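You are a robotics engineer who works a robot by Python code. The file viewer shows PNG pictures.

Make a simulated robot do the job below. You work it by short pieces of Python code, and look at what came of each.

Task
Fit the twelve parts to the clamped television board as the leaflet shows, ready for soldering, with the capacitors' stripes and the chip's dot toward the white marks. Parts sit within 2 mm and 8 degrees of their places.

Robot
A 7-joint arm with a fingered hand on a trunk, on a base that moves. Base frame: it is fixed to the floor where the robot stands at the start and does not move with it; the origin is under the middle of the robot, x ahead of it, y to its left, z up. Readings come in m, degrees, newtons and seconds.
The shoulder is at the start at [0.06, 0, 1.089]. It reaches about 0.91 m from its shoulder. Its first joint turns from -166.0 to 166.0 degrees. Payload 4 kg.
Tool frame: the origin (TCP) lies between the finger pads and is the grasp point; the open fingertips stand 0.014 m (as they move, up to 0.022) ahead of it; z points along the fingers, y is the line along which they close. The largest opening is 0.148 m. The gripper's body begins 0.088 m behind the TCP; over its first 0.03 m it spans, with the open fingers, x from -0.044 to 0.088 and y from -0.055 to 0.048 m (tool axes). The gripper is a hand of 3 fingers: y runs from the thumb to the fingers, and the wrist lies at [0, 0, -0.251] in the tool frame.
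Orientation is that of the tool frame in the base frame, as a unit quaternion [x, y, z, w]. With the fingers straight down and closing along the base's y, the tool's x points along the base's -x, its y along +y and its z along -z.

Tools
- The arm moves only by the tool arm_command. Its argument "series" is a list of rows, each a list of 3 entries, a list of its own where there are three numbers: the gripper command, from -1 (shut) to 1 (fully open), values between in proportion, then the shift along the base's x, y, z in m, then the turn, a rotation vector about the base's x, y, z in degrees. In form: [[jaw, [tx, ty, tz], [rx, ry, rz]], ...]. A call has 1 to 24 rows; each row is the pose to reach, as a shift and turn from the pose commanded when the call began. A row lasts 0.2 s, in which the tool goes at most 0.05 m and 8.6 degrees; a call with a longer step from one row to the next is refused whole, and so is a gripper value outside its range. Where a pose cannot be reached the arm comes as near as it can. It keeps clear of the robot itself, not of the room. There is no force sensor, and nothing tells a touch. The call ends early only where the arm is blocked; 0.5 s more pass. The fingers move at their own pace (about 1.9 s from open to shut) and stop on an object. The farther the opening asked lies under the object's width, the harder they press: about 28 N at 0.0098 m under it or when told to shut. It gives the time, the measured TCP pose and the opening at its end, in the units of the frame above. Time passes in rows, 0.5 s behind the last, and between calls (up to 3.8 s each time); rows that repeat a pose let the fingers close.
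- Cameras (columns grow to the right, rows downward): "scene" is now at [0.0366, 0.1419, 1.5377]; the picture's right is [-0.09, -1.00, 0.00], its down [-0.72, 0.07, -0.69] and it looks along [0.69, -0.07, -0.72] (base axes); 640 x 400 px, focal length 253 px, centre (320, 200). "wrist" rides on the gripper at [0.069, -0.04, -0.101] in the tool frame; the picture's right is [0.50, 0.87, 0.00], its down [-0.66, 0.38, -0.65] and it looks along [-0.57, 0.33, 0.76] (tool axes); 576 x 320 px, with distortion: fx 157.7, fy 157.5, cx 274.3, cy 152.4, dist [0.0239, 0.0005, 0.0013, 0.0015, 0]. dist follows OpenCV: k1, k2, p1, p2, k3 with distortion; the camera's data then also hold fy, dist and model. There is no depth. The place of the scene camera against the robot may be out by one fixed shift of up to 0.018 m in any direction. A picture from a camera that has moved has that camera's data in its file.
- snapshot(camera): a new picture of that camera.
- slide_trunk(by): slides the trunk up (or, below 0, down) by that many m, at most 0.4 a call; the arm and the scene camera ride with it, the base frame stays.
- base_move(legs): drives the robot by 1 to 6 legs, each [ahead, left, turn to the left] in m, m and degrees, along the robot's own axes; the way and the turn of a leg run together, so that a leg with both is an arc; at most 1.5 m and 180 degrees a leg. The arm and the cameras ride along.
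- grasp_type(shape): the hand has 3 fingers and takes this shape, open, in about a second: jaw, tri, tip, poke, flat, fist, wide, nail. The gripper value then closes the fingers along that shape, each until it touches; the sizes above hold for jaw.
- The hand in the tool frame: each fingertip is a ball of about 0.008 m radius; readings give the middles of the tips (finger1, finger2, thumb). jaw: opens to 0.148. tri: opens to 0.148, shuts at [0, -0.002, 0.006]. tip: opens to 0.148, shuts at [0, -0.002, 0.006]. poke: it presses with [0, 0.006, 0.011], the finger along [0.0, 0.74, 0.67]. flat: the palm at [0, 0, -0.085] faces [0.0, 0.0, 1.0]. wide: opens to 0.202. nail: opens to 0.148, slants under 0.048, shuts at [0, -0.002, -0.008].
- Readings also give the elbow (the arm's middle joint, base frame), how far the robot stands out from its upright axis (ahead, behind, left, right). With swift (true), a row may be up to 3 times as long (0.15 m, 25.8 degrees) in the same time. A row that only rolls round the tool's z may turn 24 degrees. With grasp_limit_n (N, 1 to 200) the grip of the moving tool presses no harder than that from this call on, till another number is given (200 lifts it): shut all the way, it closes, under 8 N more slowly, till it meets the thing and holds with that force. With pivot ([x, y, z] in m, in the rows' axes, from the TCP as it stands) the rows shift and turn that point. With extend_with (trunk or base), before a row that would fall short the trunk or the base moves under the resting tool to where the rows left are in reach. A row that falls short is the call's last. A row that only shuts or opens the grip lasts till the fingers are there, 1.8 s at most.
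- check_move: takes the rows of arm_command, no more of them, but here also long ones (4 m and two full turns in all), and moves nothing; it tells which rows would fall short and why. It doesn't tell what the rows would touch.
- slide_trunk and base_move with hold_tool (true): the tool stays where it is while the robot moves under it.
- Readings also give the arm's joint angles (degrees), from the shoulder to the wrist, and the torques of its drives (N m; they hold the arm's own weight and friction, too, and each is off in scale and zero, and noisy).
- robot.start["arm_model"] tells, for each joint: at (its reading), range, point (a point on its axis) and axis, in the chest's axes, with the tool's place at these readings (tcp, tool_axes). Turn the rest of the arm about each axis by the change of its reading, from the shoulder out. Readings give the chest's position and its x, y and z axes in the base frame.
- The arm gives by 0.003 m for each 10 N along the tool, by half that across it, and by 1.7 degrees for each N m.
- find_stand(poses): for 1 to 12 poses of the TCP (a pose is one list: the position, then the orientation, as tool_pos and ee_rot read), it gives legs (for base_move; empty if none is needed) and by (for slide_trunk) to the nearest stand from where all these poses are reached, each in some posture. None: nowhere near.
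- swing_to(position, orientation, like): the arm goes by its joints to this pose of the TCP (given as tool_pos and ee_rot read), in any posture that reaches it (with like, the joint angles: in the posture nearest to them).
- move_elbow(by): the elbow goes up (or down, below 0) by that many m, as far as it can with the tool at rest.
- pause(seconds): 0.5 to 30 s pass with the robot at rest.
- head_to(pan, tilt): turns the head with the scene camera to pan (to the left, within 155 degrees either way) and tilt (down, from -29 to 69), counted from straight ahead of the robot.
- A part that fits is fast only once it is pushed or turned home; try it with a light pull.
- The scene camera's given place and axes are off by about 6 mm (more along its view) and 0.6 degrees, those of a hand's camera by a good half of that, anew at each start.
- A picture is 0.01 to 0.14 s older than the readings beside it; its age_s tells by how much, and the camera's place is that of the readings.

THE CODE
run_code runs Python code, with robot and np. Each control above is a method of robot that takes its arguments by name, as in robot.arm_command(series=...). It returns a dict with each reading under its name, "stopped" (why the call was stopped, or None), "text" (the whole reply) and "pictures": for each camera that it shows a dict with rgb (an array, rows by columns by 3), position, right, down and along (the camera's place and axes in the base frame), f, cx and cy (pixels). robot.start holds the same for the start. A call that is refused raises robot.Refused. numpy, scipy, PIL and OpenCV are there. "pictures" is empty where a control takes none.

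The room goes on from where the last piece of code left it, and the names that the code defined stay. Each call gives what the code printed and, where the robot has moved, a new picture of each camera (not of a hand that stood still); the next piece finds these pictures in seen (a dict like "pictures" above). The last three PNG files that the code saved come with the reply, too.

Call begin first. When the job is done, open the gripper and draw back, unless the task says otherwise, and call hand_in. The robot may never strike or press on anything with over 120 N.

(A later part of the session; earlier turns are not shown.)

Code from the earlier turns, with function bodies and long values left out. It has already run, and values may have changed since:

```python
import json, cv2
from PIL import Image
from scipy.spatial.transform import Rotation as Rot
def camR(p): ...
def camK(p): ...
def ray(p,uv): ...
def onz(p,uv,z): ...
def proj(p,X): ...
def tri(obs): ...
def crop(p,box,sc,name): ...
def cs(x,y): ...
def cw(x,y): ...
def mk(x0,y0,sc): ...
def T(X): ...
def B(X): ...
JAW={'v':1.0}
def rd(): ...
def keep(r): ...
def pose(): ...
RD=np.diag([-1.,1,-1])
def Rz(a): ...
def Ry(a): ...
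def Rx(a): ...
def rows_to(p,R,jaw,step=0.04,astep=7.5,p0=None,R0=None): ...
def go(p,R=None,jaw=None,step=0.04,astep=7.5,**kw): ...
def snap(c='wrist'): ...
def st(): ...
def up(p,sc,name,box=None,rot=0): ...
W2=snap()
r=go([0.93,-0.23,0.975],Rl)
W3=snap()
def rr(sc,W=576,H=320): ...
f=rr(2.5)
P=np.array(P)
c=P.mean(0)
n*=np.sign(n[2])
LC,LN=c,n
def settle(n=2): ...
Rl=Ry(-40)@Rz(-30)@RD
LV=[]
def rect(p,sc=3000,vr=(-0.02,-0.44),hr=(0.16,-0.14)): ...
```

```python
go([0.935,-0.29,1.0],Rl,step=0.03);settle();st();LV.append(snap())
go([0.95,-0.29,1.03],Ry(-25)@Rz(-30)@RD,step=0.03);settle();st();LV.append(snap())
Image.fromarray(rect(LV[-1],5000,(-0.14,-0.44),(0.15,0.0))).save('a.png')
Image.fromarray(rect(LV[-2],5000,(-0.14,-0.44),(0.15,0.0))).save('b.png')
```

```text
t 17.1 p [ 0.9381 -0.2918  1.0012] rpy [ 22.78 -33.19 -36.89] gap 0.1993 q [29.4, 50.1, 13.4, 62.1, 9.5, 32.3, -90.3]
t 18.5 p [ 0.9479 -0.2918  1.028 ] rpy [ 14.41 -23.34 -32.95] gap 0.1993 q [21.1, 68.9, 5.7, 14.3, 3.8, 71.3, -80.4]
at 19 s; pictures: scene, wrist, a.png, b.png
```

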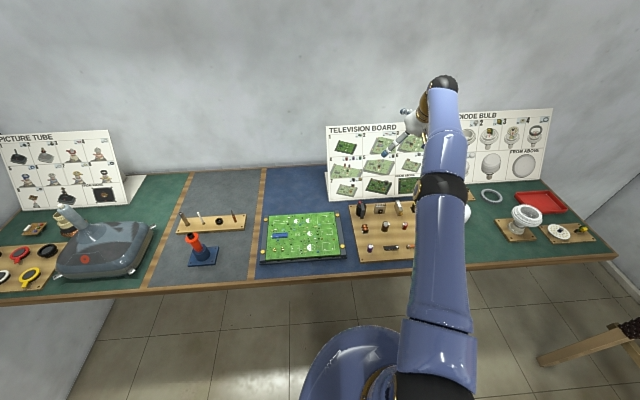

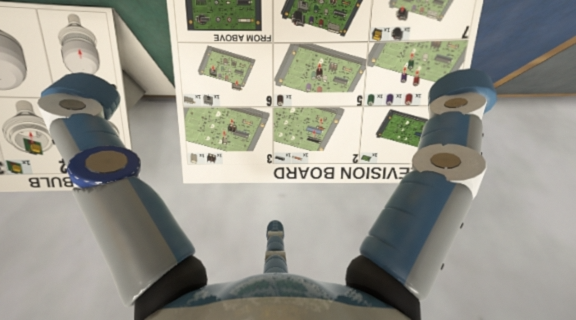

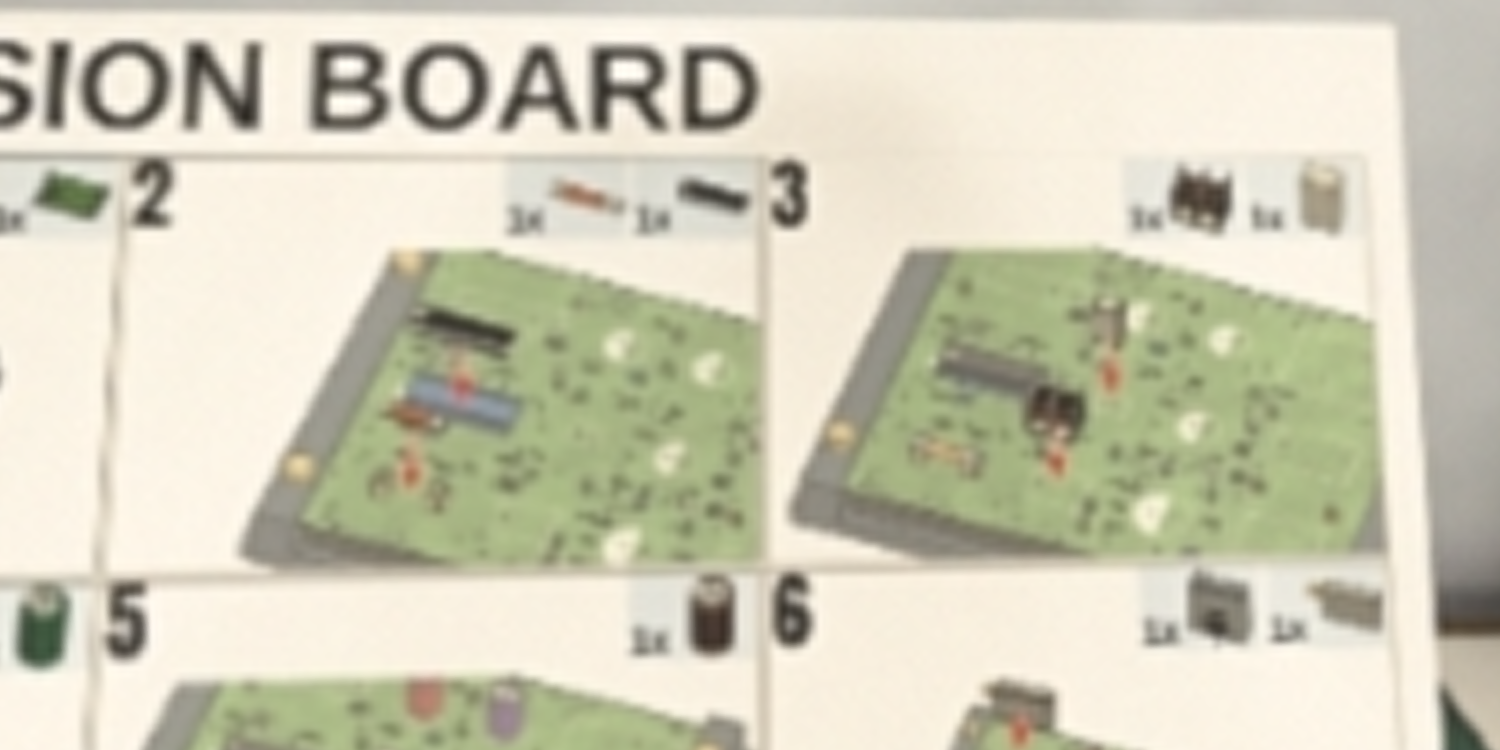

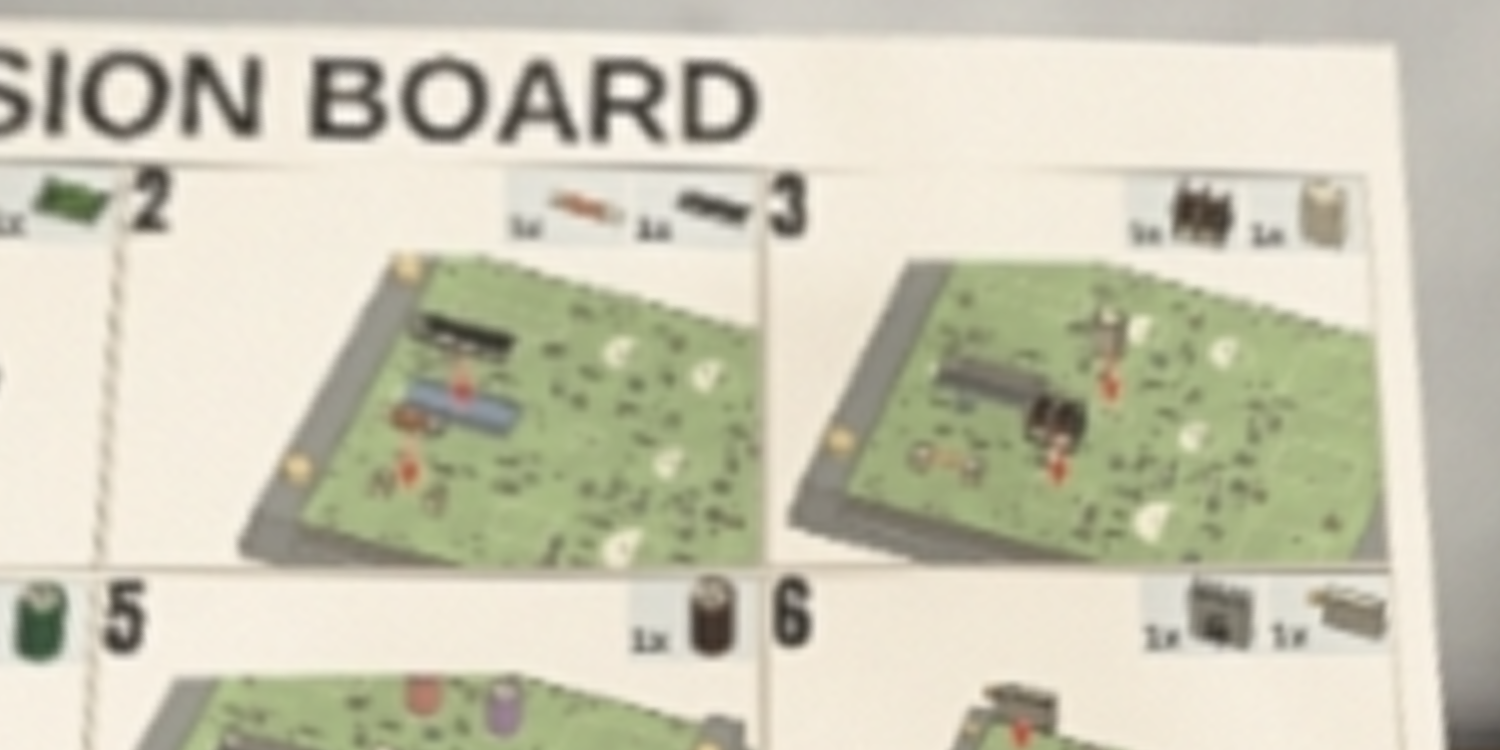

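```python
go([0.80,-0.25,1.0],Rz(-30)@RD);settle(3)
CMD={'p':pose()[0],'R':pose()[1]}
def resync():
    CMD['p'],CMD['R']=pose()
def go(p=None,R=None,jaw=None,step=0.04,astep=7.5,hold=2,**kw):
    if jaw is not None: JAW['v']=float(jaw)
    if R is None: R=CMD['R']
    p=CMD['p'].copy() if p is None else np.array(p,float)
    for it in range(10):
        rows=rows_to(p,R,JAW['v'],step,astep,CMD['p'],CMD['R'])
        done=len(rows)+hold<=24
        rows=rows+[rows[-1]]*hold if done else rows[:22]
        r=keep(robot.arm_command(series=rows,**kw))
        if r.get('stopped') or 'short' in r['text']:
            print(r['text']); resync(); return r
        CMD['p']=CMD['p']+T(rows[-1][1]); CMD['R']=Rot.from_rotvec(T(rows[-1][2]),degrees=True).as_matrix()@CMD['R']
        if done: break
    return r
def st():
    p,R=pose(); r=rd()
    print('t',r['t'],'p',p,'err mm',((p-CMD['p'])*1000).round(1),'rerr',Rot.from_matrix(R@CMD['R'].T).as_rotvec(degrees=True).round(2),'gap',r['finger_gap'],'q',r['joint angles'])
TV=[]
for p in([0.76,-0.24,0.90],[0.70,-0.24,0.90],[0.70,-0.17,0.89],[0.70,-0.31,0.89]):
    go(p,Rz(-30)@RD);st();TV.append(snap())
up(TV[0],2.5,'a.png',rot=180);up(TV[1],2.5,'b.png',rot=180)
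```

```text
t 21.9 p [ 0.761  -0.2408  0.9001] err mm [ 1.  -0.8  0.1] rerr [ 0.35  0.23 -0.15] gap 0.1993 q [19.6, 46.3, 2.2, 76.5, -1.6, 57.4, -76.9]
t 22.8 p [ 0.7    -0.2408  0.9005] err mm [-0.  -0.8  0.5] rerr [ 0.3   0.12 -0.04] gap 0.1993 q [22.2, 37.4, 2.4, 93.5, -1.6, 49.3, -78.9]
t 23.8 p [ 0.6999 -0.1715  0.8911] err mm [-0.1 -1.5  1.1] rerr [ 0.24  0.27 -0.04] gap 0.1993 q [14.9, 35.6, 3.0, 98.8, -2.1, 45.9, -70.7]
t 25.3 p [ 0.702  -0.3104  0.8872] err mm [ 2.  -0.4 -2.8] rerr [ 0.35  0.23 -0.04] gap 0.1993 q [28.0, 43.1, 1.0, 85.3, -0.6, 51.9, -86.6]
at 25 s; pictures: scene, wrist, a.png, b.png
```

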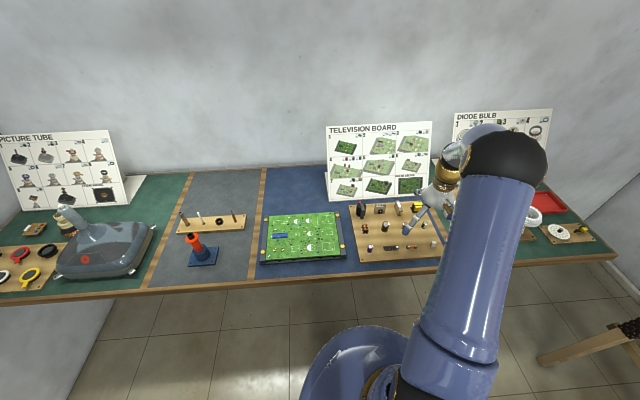

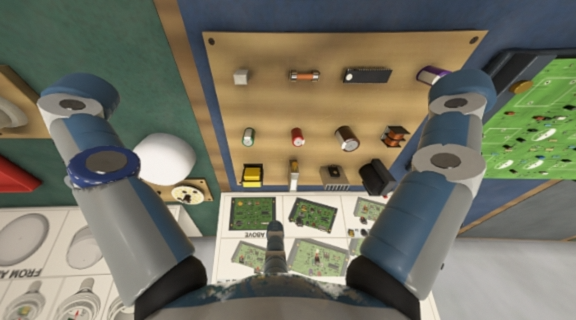

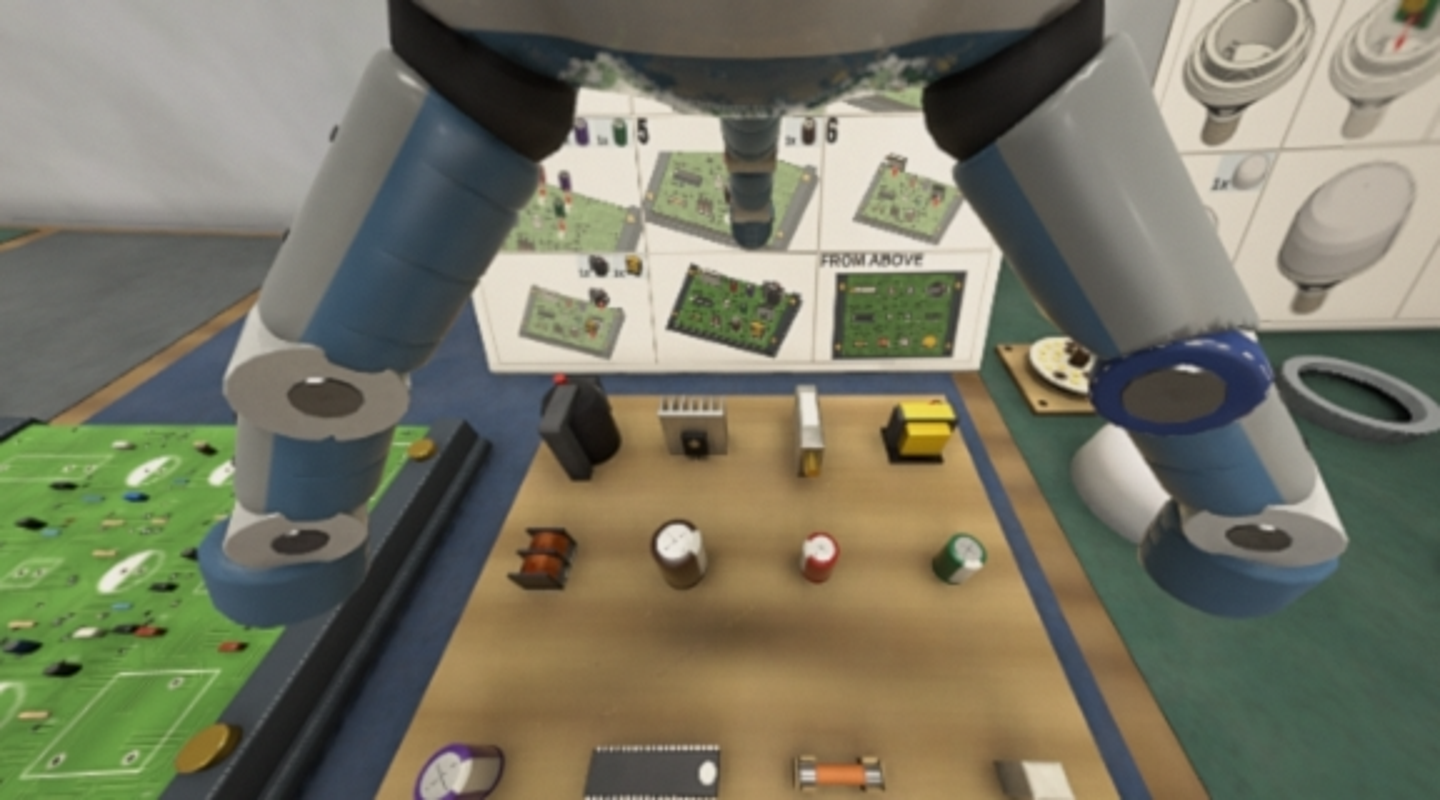

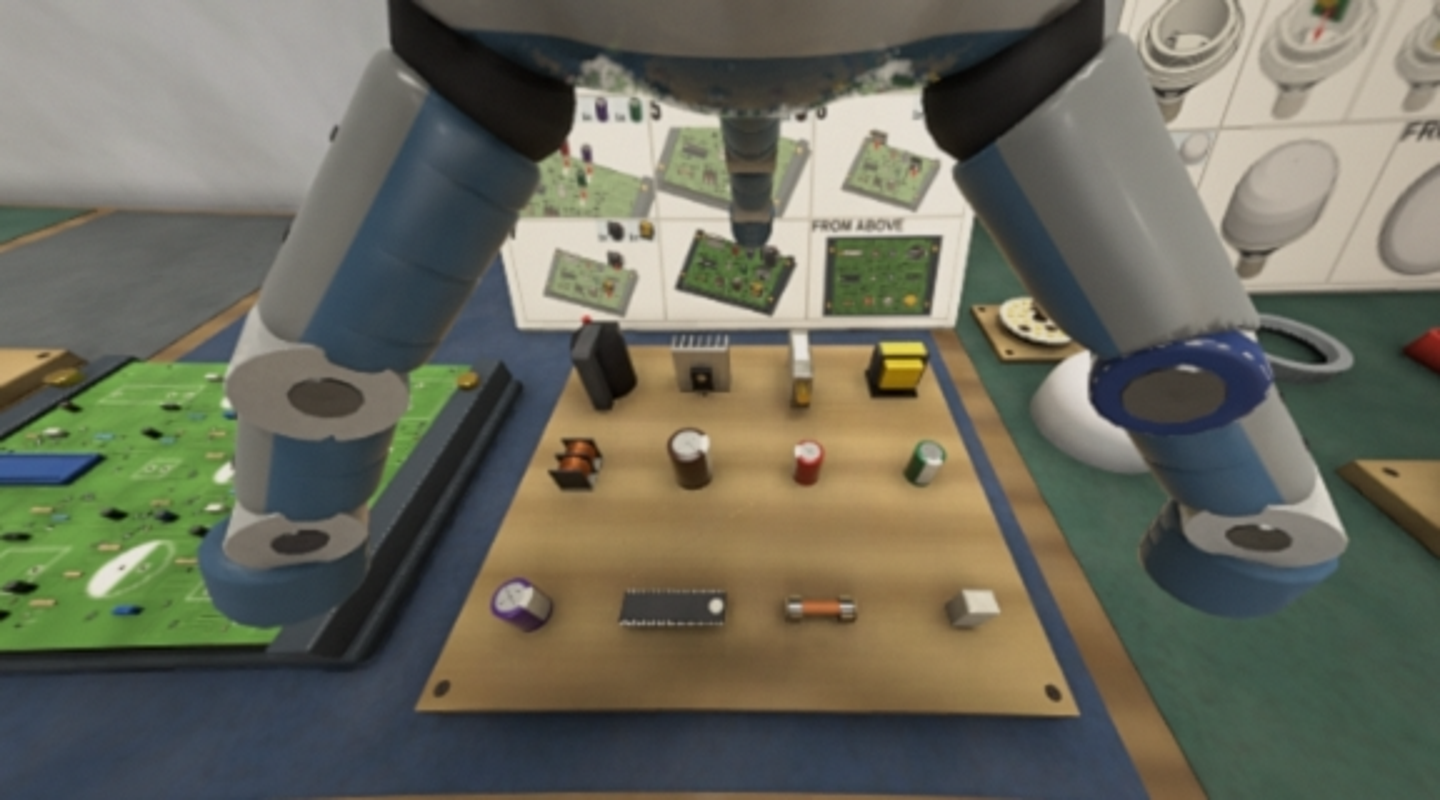

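```python
BV=[]
def view(p,yaw,L,tilt=None):
    R=Rz(yaw)@RD
    if tilt is not None: R=tilt@R
    go(p,R,hold=5);st();L.append(snap())
go([0.70,-0.2,0.92])
view([0.73,0.10,0.90],-30,BV)
view([0.72,0.16,0.86],-30,BV)
view([0.72,0.04,0.86],-30,BV)
view([0.80,0.04,0.86],-30,BV)
view([0.80,0.16,0.86],-30,BV)
up(BV[0],2.5,'a.png',rot=180);up(BV[1],2.5,'b.png',rot=180);up(BV[2],2.5,'c.png',rot=180)
```

```text
t 29.3 p [0.735  0.1019 0.8965] err mm [ 5.   1.9 -3.5] rerr [ 0.05  0.11 -0.04] gap 0.1993 q [-15.2, 42.4, 4.8, 84.9, -4.0, 52.9, -38.5]
t 30.8 p [0.7245 0.1609 0.8576] err mm [ 4.5  0.9 -2.4] rerr [ 0.05  0.11 -0.04] gap 0.1993 q [-21.5, 48.2, 4.8, 81.8, -4.6, 50.2, -32.1]
t 32.5 p [0.7233 0.0433 0.8571] err mm [ 3.3  3.3 -2.9] rerr [ 0.05  0.11 -0.04] gap 0.1993 q [-10.1, 42.5, 3.5, 92.8, -3.3, 44.8, -44.7]
t 34.2 p [0.8006 0.0417 0.8568] err mm [ 0.6  1.7 -3.2] rerr [ 0.05  0.11 -0.04] gap 0.1993 q [-8.6, 54.0, 3.7, 69.7, -3.6, 56.4, -46.9]
t 35.9 p [0.8029 0.1611 0.8554] err mm [ 2.9  1.1 -4.6] rerr [ 0.05  0.11 -0.04] gap 0.1993 q [-19.8, 61.2, 4.0, 55.3, -3.8, 63.6, -36.3]
at 36 s; pictures: scene, wrist, a.png, b.png, c.png
```

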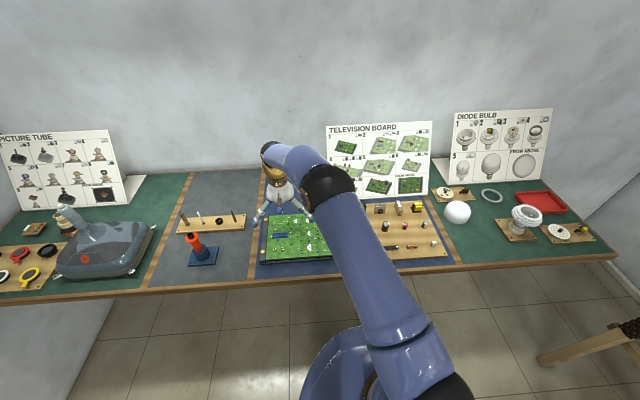

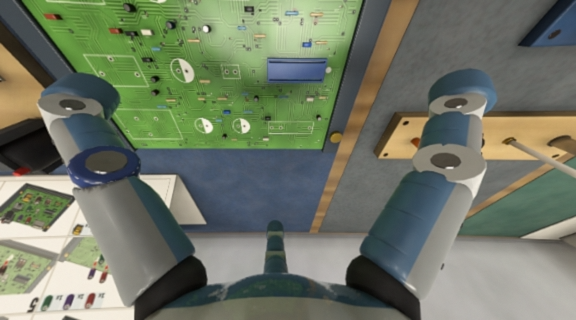

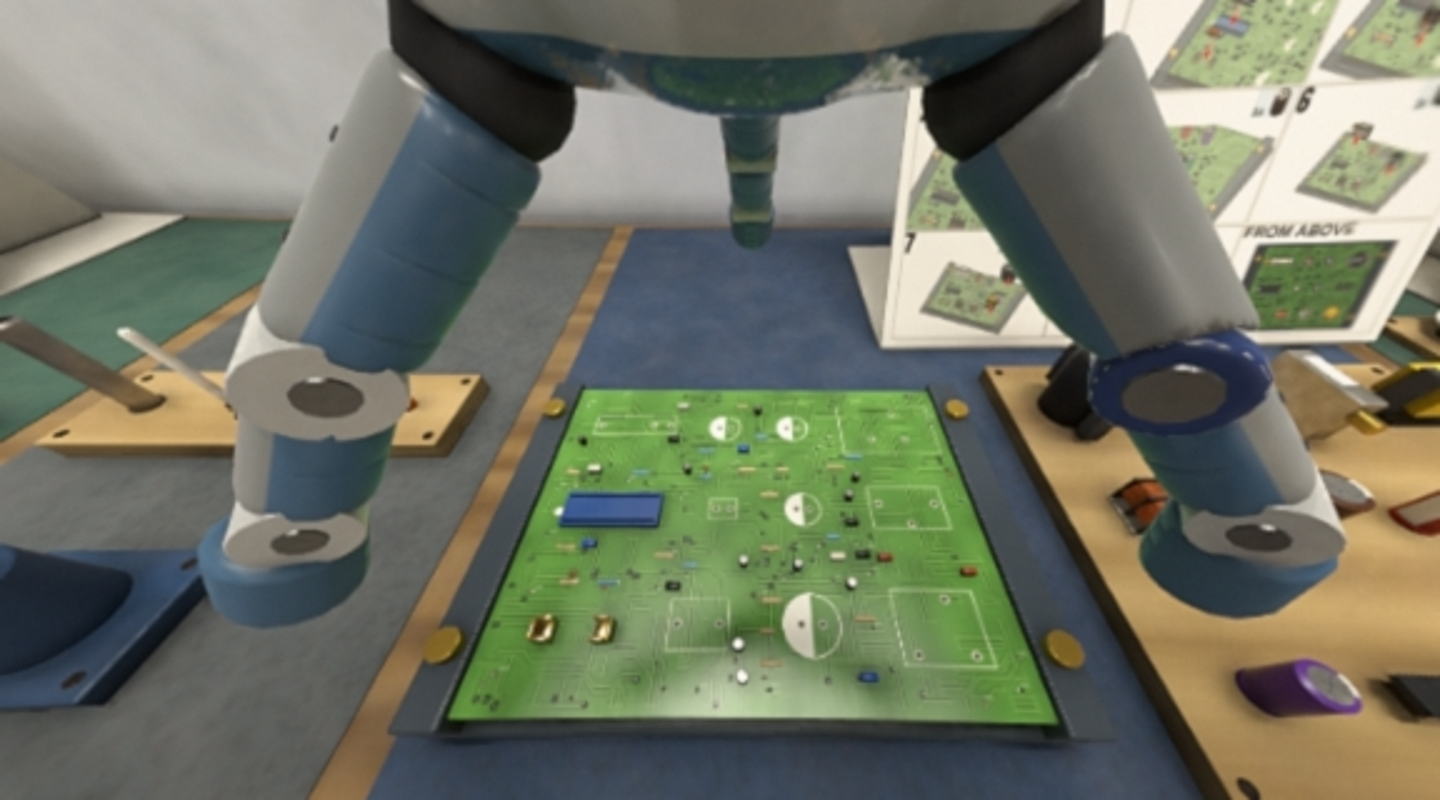

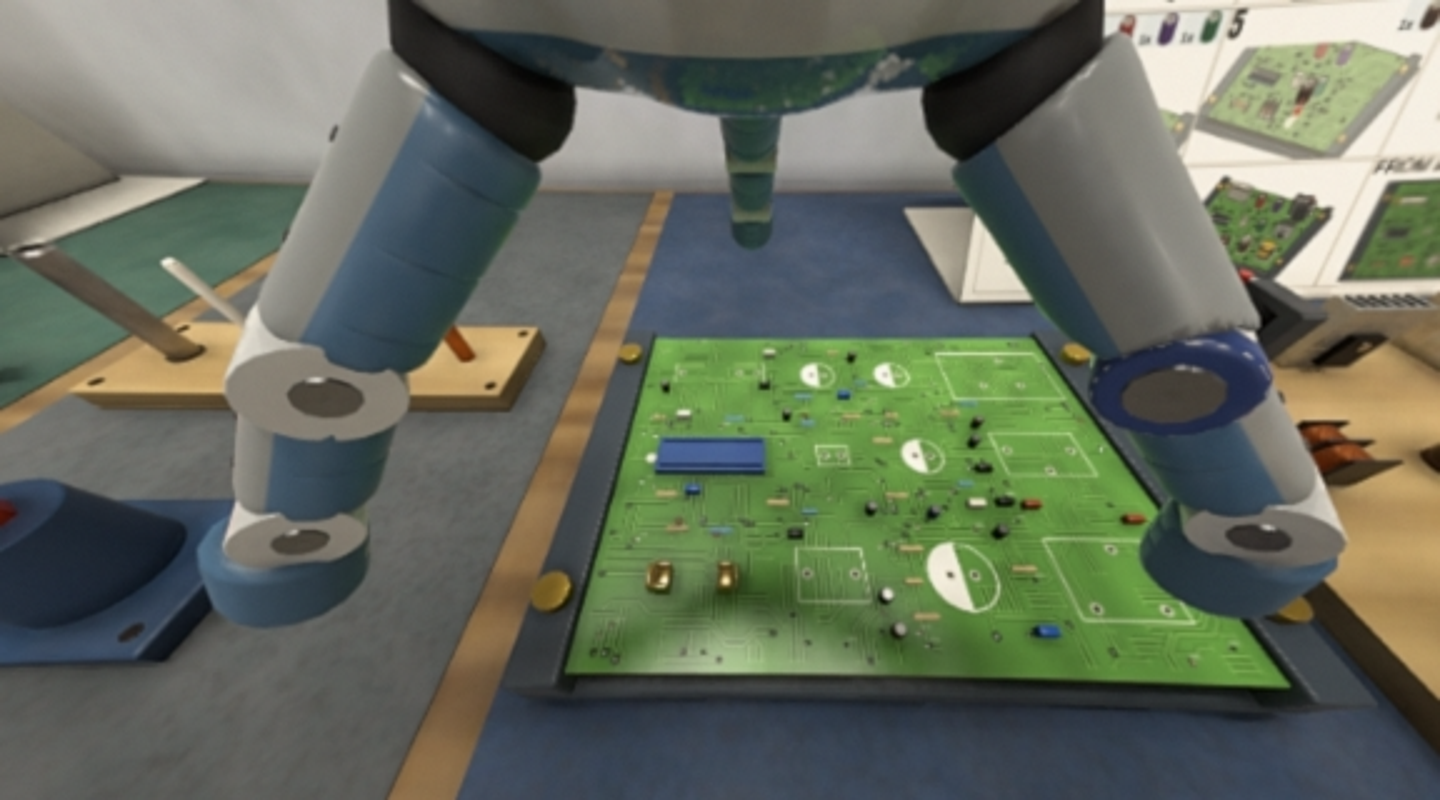

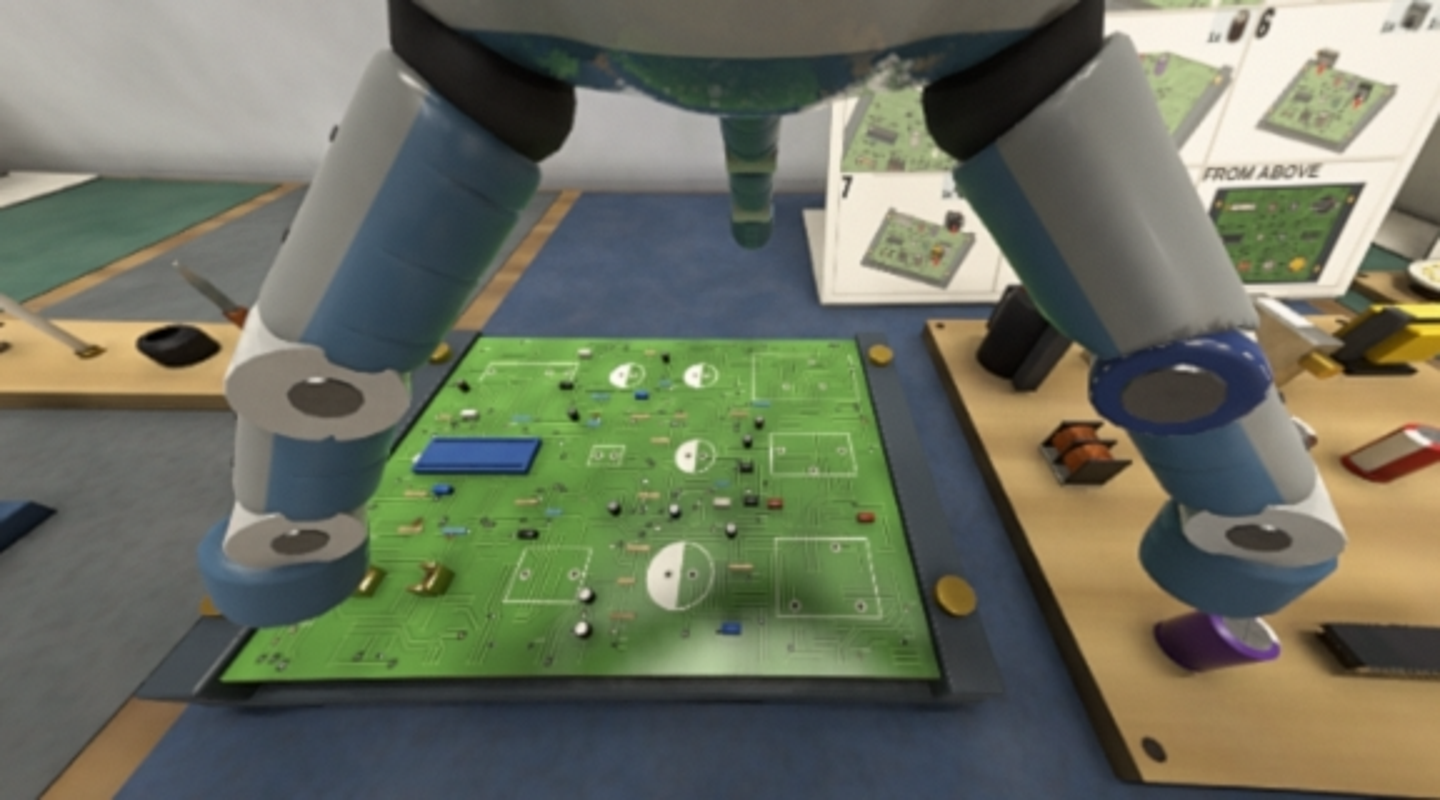

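```python
view([0.74,0.10,0.88],15,BV)
view([0.74,0.07,0.88],60,BV)
view([0.75,0.12,0.86],-75,BV)
view([0.75,0.12,0.87],-120,BV)
view([0.74,0.10,0.87],-165,BV)
view([0.74,0.10,0.87],-210,BV)
view([0.70,0.10,0.90],-210,BV,Ry(-20))
view([0.74,0.10,0.90],-120,BV)
view([0.72,0.10,0.87],-30,BV,Ry(20))
import pickle
pickle.dump((BV,TV,LV),open('views.pkl','wb'))
def ortho(p,z,ur,vr,sc):
    a=np.arange(ur[1],ur[0],-1/sc);b=np.arange(vr[1],vr[0],-1/sc)
    X=np.stack(np.broadcast_arrays(a[:,None],b[None,:],z),-1)
    c=(X-p['position'])@camR(p).T
    uv=proj(p,X.reshape(-1,3)).reshape(len(a),len(b),2).astype(np.float32)
    uv[c[...,2]<0.02]=-100
    return cv2.remap(p['rgb'],uv[...,0],uv[...,1],cv2.INTER_CUBIC)
O=[ortho(p,0.806,(0.63,0.85),(-0.05,0.25),1300) for p in BV]
O+= [O[0]*0]*(16-len(O))
Image.fromarray(np.vstack([np.hstack(O[i*4:i*4+4]) for i in range(4)])).save('a.png')
```

```text
t 38.2 p [0.7408 0.1006 0.8769] err mm [ 0.8  0.6 -3.1] rerr [ 0.23  0.11 -0.17] gap 0.1993 q [-8.6, 45.8, 14.4, 83.7, -12.7, 52.1, -78.0]
t 40.5 p [0.7414 0.0717 0.8773] err mm [ 1.4  1.7 -2.7] rerr [0.02 0.26 0.08] gap 0.1993 q [1.4, 46.7, 25.0, 85.4, -22.4, 53.1, -119.5]
t 45.2 p [0.7532 0.1209 0.8576] err mm [ 3.2  0.9 -2.4] rerr [ 0.16 -0.16 -0.01] gap 0.1993 q [-24.3, 49.6, -7.5, 78.9, 7.3, 51.8, 0.1]
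t 47.5 p [0.7524 0.1204 0.8689] err mm [ 2.4  0.4 -1.1] rerr [ 0.08 -0.21 -0.09] gap 0.1993 q [-30.6, 49.5, -17.5, 78.9, 16.5, 53.9, 39.3]
t 49.8 p [0.7414 0.1011 0.8676] err mm [ 1.4  1.1 -2.4] rerr [-0.   -0.11  0.09] gap 0.1993 q [-35.5, 49.0, -27.2, 83.8, 25.4, 53.2, 76.1]
t 52.3 p [0.7426 0.1013 0.8663] err mm [ 2.6  1.3 -3.7] rerr [-0.11  0.05 -0.04] gap 0.1993 q [-41.8, 52.2, -37.8, 83.6, 35.5, 56.6, 115.0]
t 54.0 p [0.7018 0.1015 0.8959] err mm [ 1.8  1.5 -4.1] rerr [-0.2   0.02 -0.05] gap 0.1993 q [-56.5, 36.0, -41.2, 113.1, 37.8, 23.7, 112.1]
t 57.7 p [0.7419 0.1026 0.896 ] err mm [ 1.9  2.6 -4. ] rerr [ 0.21  0.08 -0.09] gap 0.1993 q [-28.7, 44.3, -16.4, 82.8, 14.2, 54.9, 38.8]
t 61.4 p [0.722  0.1009 0.8682] err mm [ 2.   0.9 -1.8] rerr [-0.26  0.05  0.03] gap 0.1993 q [-12.5, 58.5, 7.2, 61.8, -0.3, 79.2, -42.2]
at 61 s; pictures: scene, wrist, a.png
```

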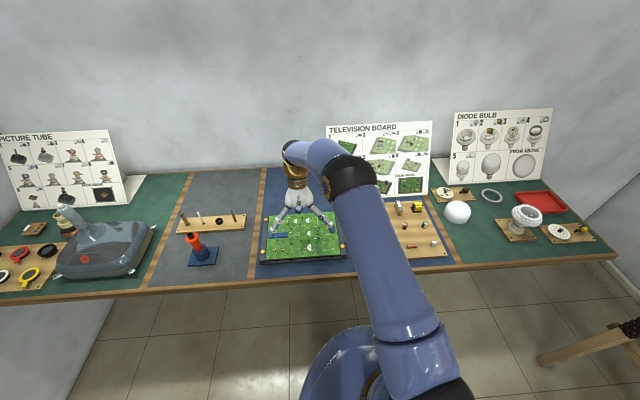

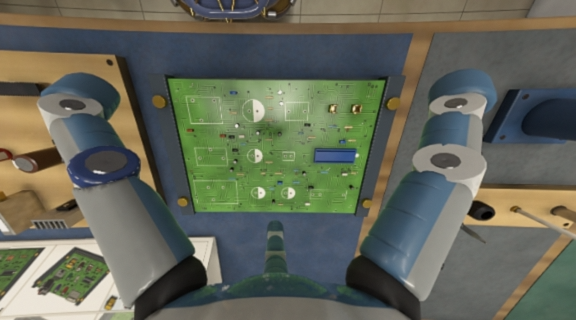

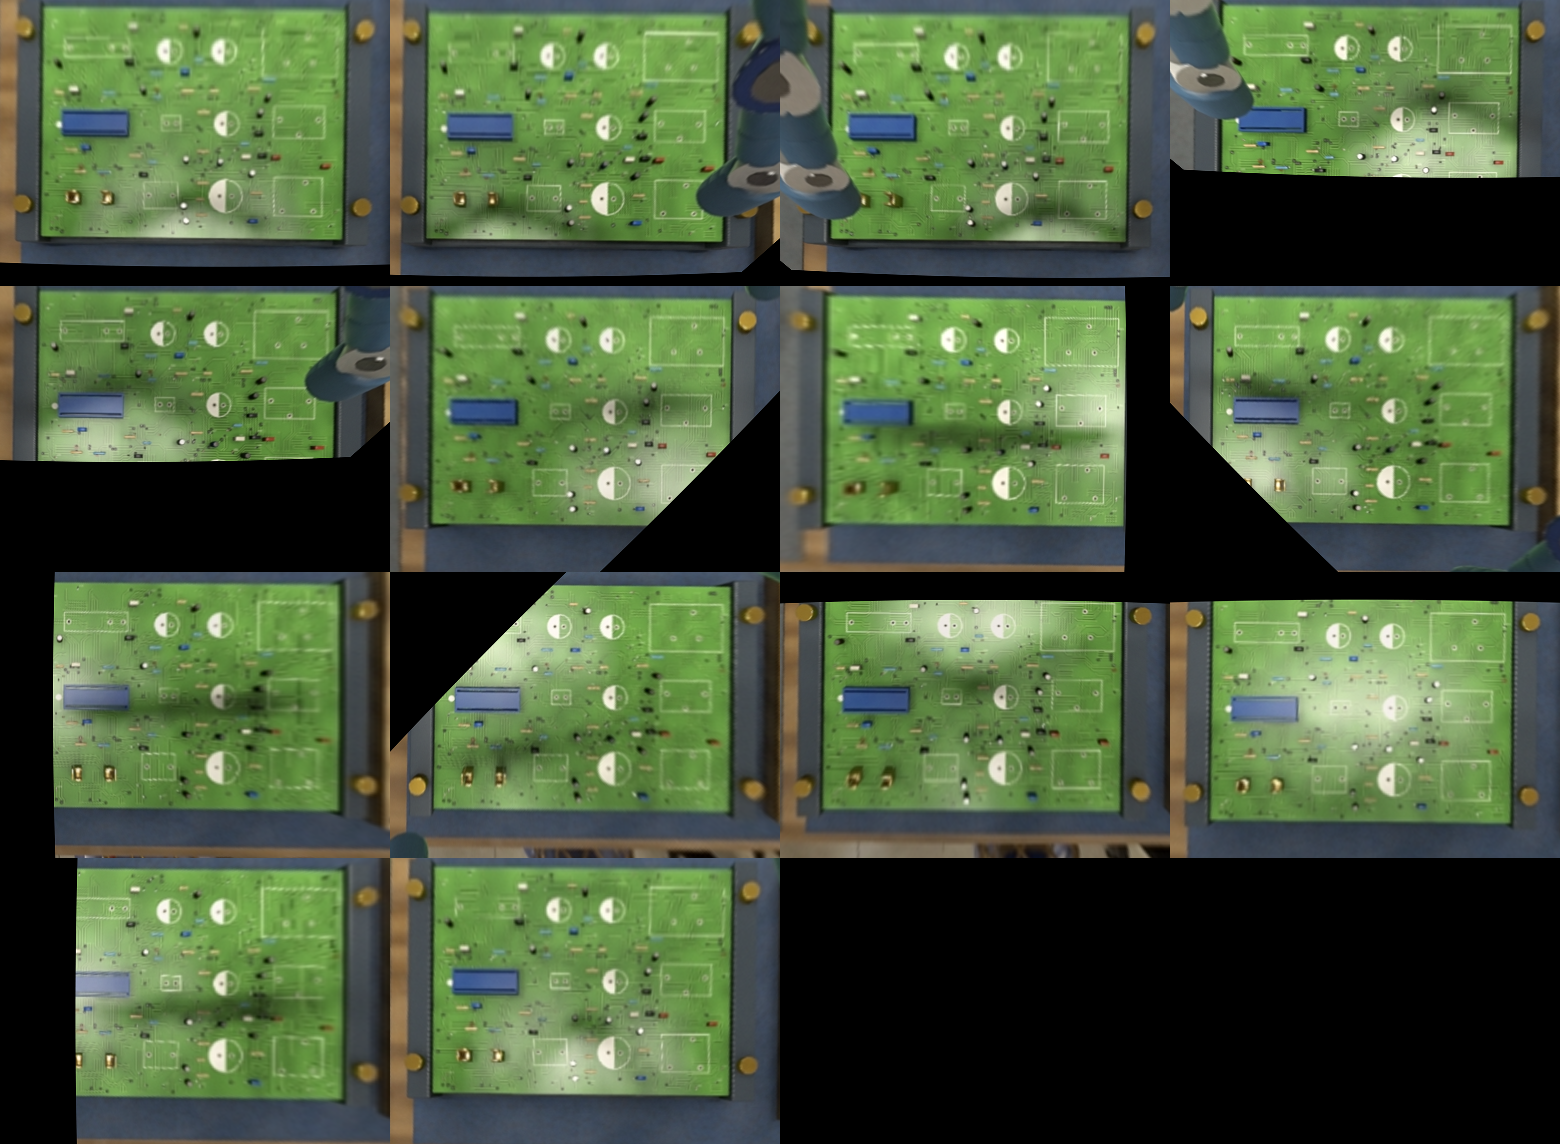

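```python
from scipy.optimize import least_squares
from scipy import sparse, ndimage as ndi
MW=np.full((320,576),255,np.uint8)
cv2.fillPoly(MW,[np.array([[33,95],[60,68],[100,70],[124,90],[122,125],[146,150],[195,230],[215,270],[260,270],[262,215],[290,215],[292,270],[345,270],[360,230],[408,160],[425,120],[425,85],[460,65],[498,70],[500,110],[490,200],[455,265],[425,320],[125,320],[85,230],[62,160]])],0)
def hp(im,s=8):
    g=im.astype(np.float32); g=g[...,0]*.5+g[...,2]*.5 if g.ndim==3 else g
    return cv2.GaussianBlur(g,(0,0),1.0)-cv2.GaussianBlur(g,(0,0),s)
def grid(z,ur,vr,sc):
    a=ur[1]-np.arange(int(round((ur[1]-ur[0])*sc)))/sc;b=vr[1]-np.arange(int(round((vr[1]-vr[0])*sc)))/sc
    return np.stack(np.broadcast_arrays(a[:,None],b[None,:],z),-1)
def projf(p,X):
    c=(X-p['position'])@camR(p).T
    zz=np.maximum(c[...,2],1e-3);x=c[...,0]/zz;y=c[...,1]/zz
    k1,k2,p1,p2,k3=p.get('dist',np.zeros(5));r2=x*x+y*y;g=1+k1*r2+k2*r2*r2
    xd=x*g+2*p1*x*y+p2*(r2+2*x*x);yd=y*g+p1*(r2+2*y*y)+2*p2*x*y
    return np.stack([p['f']*xd+p['cx'],p.get('fy',p['f'])*yd+p['cy']],-1)
def ortho(p,z,ur,vr,sc,img=None,interp=cv2.INTER_CUBIC):
    uv=np.clip(projf(p,grid(z,ur,vr,sc)),-1e4,1e4).astype(np.float32)
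    return cv2.remap(p['rgb'] if img is None else img,uv[...,0],uv[...,1],interp)
UR,VR,SC=(0.64,0.86),(-0.04,0.24),2500
def px2X(x,y,z,ur=UR,vr=VR,sc=SC): return np.array([ur[1]-y/sc,vr[1]-x/sc,z])
def subpix(c):
    iy,ix=np.unravel_index(c.argmax(),c.shape)
    if ix in(0,c.shape[1]-1) or iy in(0,c.shape[0]-1): return None
    dx=.5*(c[iy,ix-1]-c[iy,ix+1])/(c[iy,ix-1]-2*c[iy,ix]+c[iy,ix+1]);dy=.5*(c[iy-1,ix]-c[iy+1,ix])/(c[iy-1,ix]-2*c[iy,ix]+c[iy+1,ix])
    return ix+dx,iy+dy,c.max()
def match(ref,pts,p,z,hw,sr,mask=MW,thr=0.6,ur=UR,vr=VR,sc=SC):
    o=hp(ortho(p,z,ur,vr,sc));m=ortho(p,z,ur,vr,sc,mask,cv2.INTER_NEAREST)
    out=[]
    for j,(x,y) in enumerate(pts):
        if min(x,y)<hw+sr or x+hw+sr>=o.shape[1] or y+hw+sr>=o.shape[0]: continue
        if m[y-hw-3:y+hw+4,x-hw-3:x+hw+4].min()==0: continue
        c=cv2.matchTemplate(o[y-hw-sr:y+hw+sr+1,x-hw-sr:x+hw+sr+1],ref[y-hw:y+hw+1,x-hw:x+hw+1],cv2.TM_CCOEFF_NORMED)
        s_=subpix(c)
        if s_ is None or s_[2]<thr: continue
        out.append((j,projf(p,px2X(x+s_[0]-sr,y+s_[1]-sr,z,ur,vr,sc))))
    return out
ref_rgb=ortho(BV[0],0.806,UR,VR,SC);ref=hp(ref_rgb)
mm=np.zeros(ref.shape,np.uint8);mm[50:465,65:625]=255
pts=cv2.goodFeaturesToTrack(ref,120,0.02,22,mask=mm,blockSize=9).reshape(-1,2).astype(int)
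obs=[]
for i,p in enumerate(BV):
    o=match(ref,pts,p,0.806,22,26,thr=0.5);obs+=[(i,j,*uv) for j,uv in o];print(i,len(o),end='; ')
obs=np.array(obs)
im=ref_rgb.copy()
for x,y in pts: cv2.circle(im,(int(x),int(y)),3,(255,0,0),1)
Image.fromarray(im).resize((1400,1100)).save('a.png')
for p in BV[:3]+BV[8:10]:
    print(p['tR'].T@(p['position']-p['tp']),Rot.from_matrix(camR(p)@p['tR']).as_rotvec(degrees=True),p['age_s'])
```

```text
0 108; 1 94; 2 98; 3 55; 4 59; 5 97; 6 91; 7 93; 8 85; 9 83; 10 92; 11 72; 12 82; 13 106; [ 0.0702 -0.0392 -0.1005] [ 36.9615  21.4681 -57.4887] 0.046
[ 0.0692 -0.039  -0.0999] [ 36.9788  21.4189 -57.4778] 0.018
[ 0.0693 -0.038  -0.1007] [ 36.8989  21.4198 -57.4793] 0.024
[ 0.0699 -0.0414 -0.0989] [ 36.9542  21.3569 -57.1855] 0.043
[ 0.0686 -0.0396 -0.0991] [ 37.0372  21.2833 -57.2447] 0.017
at 61 s; pictures: a.png
```

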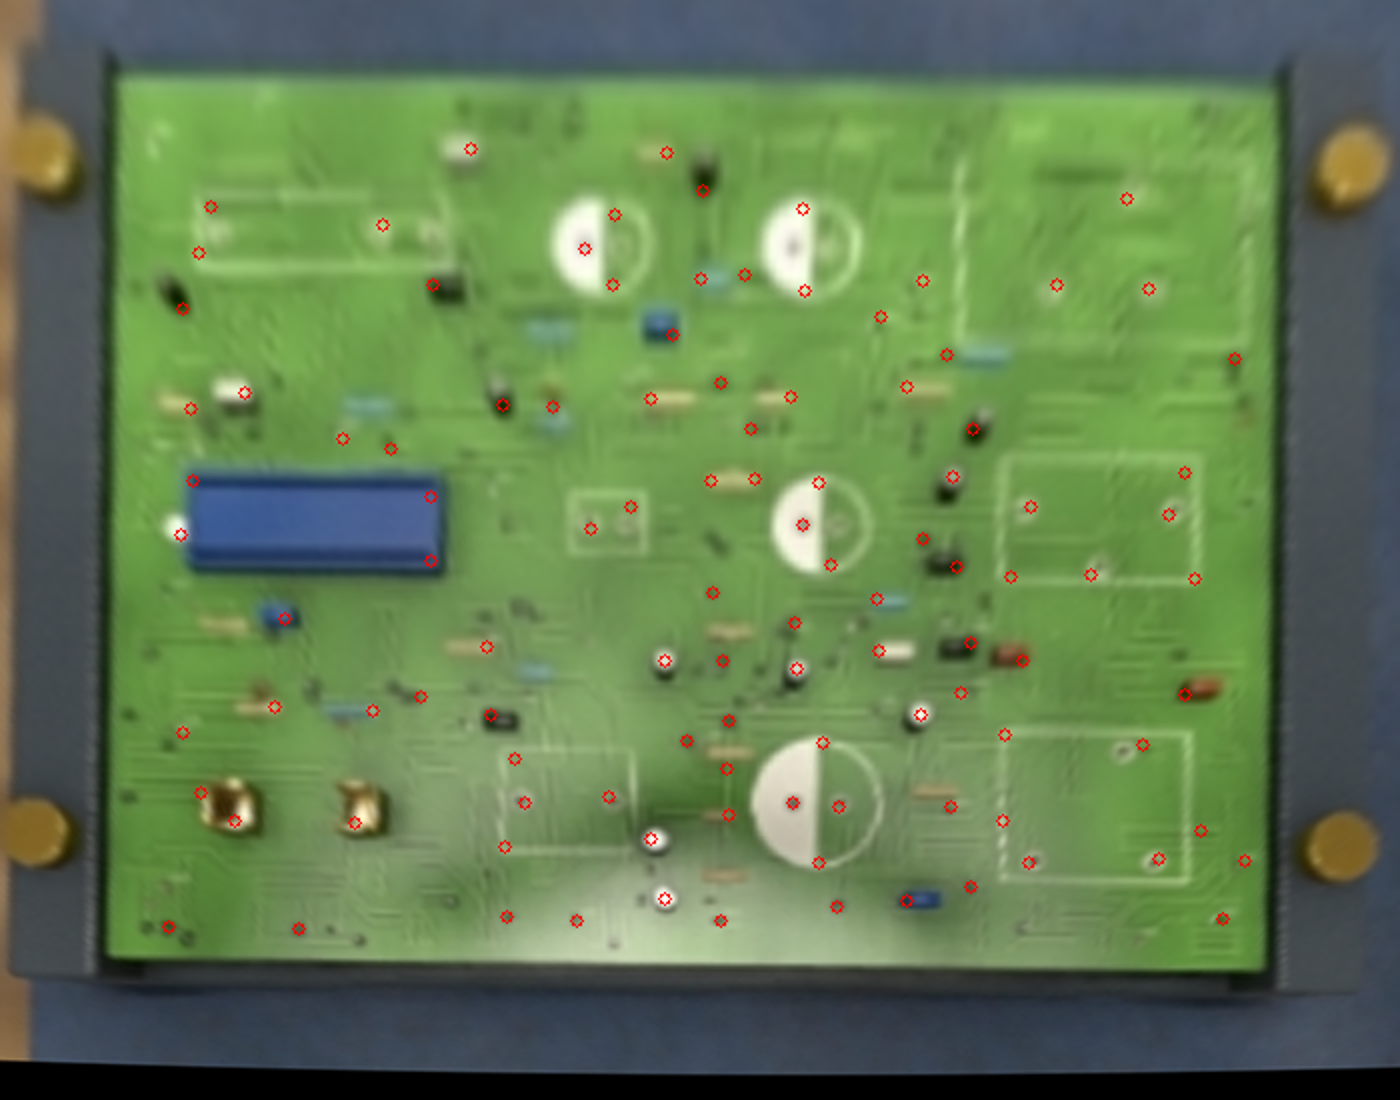

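```python
def withpose(p,d,intr=None):
    q=dict(p);Rc=camR(p)
    q['position']=p['position']+d[:3]@Rc
    R2=Rot.from_rotvec(d[3:6]).as_matrix().T@Rc
    q['right'],q['down'],q['along']=R2
    if intr is not None:
        q['f']=p['f']+intr[0];q['fy']=p['fy']+intr[1];q['cx']=p['cx']+intr[2];q['cy']=p['cy']+intr[3];q['dist']=p['dist']+np.array([intr[4],0,0,0,0])
    return q
def BA(V,obs,X0,useintr,sp=0.0005,sr=0.001):
    n=len(V);m=len(X0);I=obs[:,0].astype(int);J=obs[:,1].astype(int)
    def un(x): return x[:6],x[6:11],x[11:11+6*n].reshape(n,6),x[11+6*n:].reshape(m,3)
    def fun(x):
        he,intr,d,X=un(x);res=np.zeros((len(obs),2))
        for i in range(n):
            k=I==i;res[k]=projf(withpose(V[i],he+d[i],intr),X[J[k]])-obs[k,2:]
        res=res/0.2;e=np.linalg.norm(res,axis=1,keepdims=True)+1e-9
        res=res*np.sqrt(4*np.log1p(e*e/4))/e
        return np.r_[res.ravel(),(d/np.r_[[sp]*3,[sr]*3]).ravel(),(X-X0).ravel()/0.05,intr/(np.array([3,3,3,3,.02]) if useintr else 1e-5)]
    x0=np.r_[np.zeros(11+6*n),X0.ravel()]
    Sp=sparse.lil_matrix((len(fun(x0)),len(x0)))
    for k in range(len(obs)):
        Sp[2*k:2*k+2,:11]=1;Sp[2*k:2*k+2,11+6*I[k]:17+6*I[k]]=1;Sp[2*k:2*k+2,11+6*n+3*J[k]:14+6*n+3*J[k]]=1
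    for k in range(6*n+3*m): Sp[2*len(obs)+k,11+k]=1
    for k in range(5): Sp[-5+k,6+k]=1
    from scipy.optimize._numdiff import approx_derivative,group_columns
    g=group_columns(Sp);x=x0;lam=1e-4;f0=fun(x)
    for it in range(60):
        Jm=approx_derivative(fun,x,method='2-point',sparsity=(Sp,g),f0=f0);H=(Jm.T@Jm).toarray();gr=Jm.T@f0
        for _ in range(8):
            dx=-np.linalg.solve(H+lam*np.diag(np.diag(H)),gr);f1=fun(x+dx)
            if f1@f1<f0@f0: lam/=10;break
            lam*=10
        dc=f0@f0-f1@f1
        if dc<=0: break
        x=x+dx;f0=f1
        if dc<1e-2: break
    he,intr,d,X=un(x);cov=np.linalg.inv(H);sd=np.sqrt(np.diag(cov))
    e=np.array([np.linalg.norm(projf(withpose(V[i],he+d[i],intr),X[j])-o[2:]) for i,j,o in zip(I,J,obs)])
    print('cost',f0@f0,'med err',np.median(e),'he mm',he[:3]*1e3,'+-',sd[:3]*1e3,'deg',np.degrees(he[3:]),'+-',np.degrees(sd[3:6]),'intr',intr,sd[6:11])
    return he,intr,d,X,e
X0=np.array([px2X(x,y,0.806) for x,y in pts])
for ui in(False,True):
    he,intr,d,X,e=BA(BV,obs,X0,ui,0.002,0.005)
    print(np.c_[d[:,:3]*1e3,np.degrees(d[:,3:])].round(2));print(np.percentile(X[:,2],[10,30,50,70,90]))
```

```text
cost 2204.5946926928777 med err 0.1458686652847396 he mm [-0.1199 -1.7614 -8.7964] +- [0.8652 2.1059 3.3131] deg [ 0.2013 -0.0234  0.2643] +- [0.0865 0.2983 0.3827] intr [ 0. -0. -0. -0. -0.] [0. 0. 0. 0. 0.]
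[[ 0.37 -0.62  0.22 -0.02  0.02 -0.07]
 [-0.44  0.37  0.66  0.13  0.06 -0.09]
 [ 1.    0.1   0.07  0.05 -0.1  -0.1 ]
 [ 0.35 -0.86  0.03 -0.22 -0.04 -0.01]
 [-0.05  0.44 -0.03  0.05  0.01  0.14]
 [-0.39  0.49 -0.08  0.02 -0.06  0.06]
 [-0.55  1.61  0.39  0.1   0.12 -0.02]
 [ 0.34 -0.34  0.3   0.    0.05 -0.02]
 [-0.6   0.43 -0.03 -0.04  0.07  0.07]
 [ 0.47  0.27 -0.83 -0.17 -0.13  0.01]
 [-0.19  0.12  0.5  -0.19 -0.04  0.01]
 [ 0.55 -1.86 -0.9   0.17 -0.02 -0.05]
 [-0.46  2.07  0.33  0.2   0.06  0.05]
 [-0.33 -2.12 -0.6  -0.08  0.01  0.02]]
[0.7963 0.7965 0.7969 0.7976 0.8001]
cost 2168.366888903796 med err 0.14291549433462158 he mm [ -0.6617  -1.2877 -10.65  ] +- [0.8742 2.3765 3.7967] deg [-0.054   0.0184  0.1097] +- [0.2581 0.2989 0.3825] intr [ 1.5803  1.3479 -0.4371  0.9388  0.002 ] [0.9229 0.6895 0.0763 1.0732 0.001 ]
[[ 0.21 -0.62  0.01 -0.02  0.04 -0.06]
 [-0.63  0.1   0.76  0.07  0.02 -0.07]
 [ 0.78  0.26  0.25  0.04  0.01 -0.08]
 [ 0.54 -0.73  0.18 -0.17  0.05  0.  ]
 [ 0.07  0.01  0.02  0.02 -0.03  0.14]
 [-0.31  0.15 -0.13 -0.07 -0.07  0.05]
 [-0.18  1.69  0.38  0.09  0.02 -0.07]
 [ 0.41 -0.22  0.4   0.03 -0.   -0.01]
 [-0.41  0.45  0.02 -0.06 -0.02  0.06]
 [ 0.28  0.15 -0.71 -0.22 -0.07  0.03]
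 [-0.44  0.14  0.6  -0.19  0.05  0.04]
 [ 0.34 -1.7  -1.19  0.24  0.03 -0.05]
 [-0.08  2.21  0.08  0.22 -0.04  0.01]
 [-0.51 -1.78 -0.62  0.02  0.    0.  ]]
[0.7968 0.797  0.7974 0.7982 0.8006]
at 61 s; pictures: none, as the robot has not moved
```

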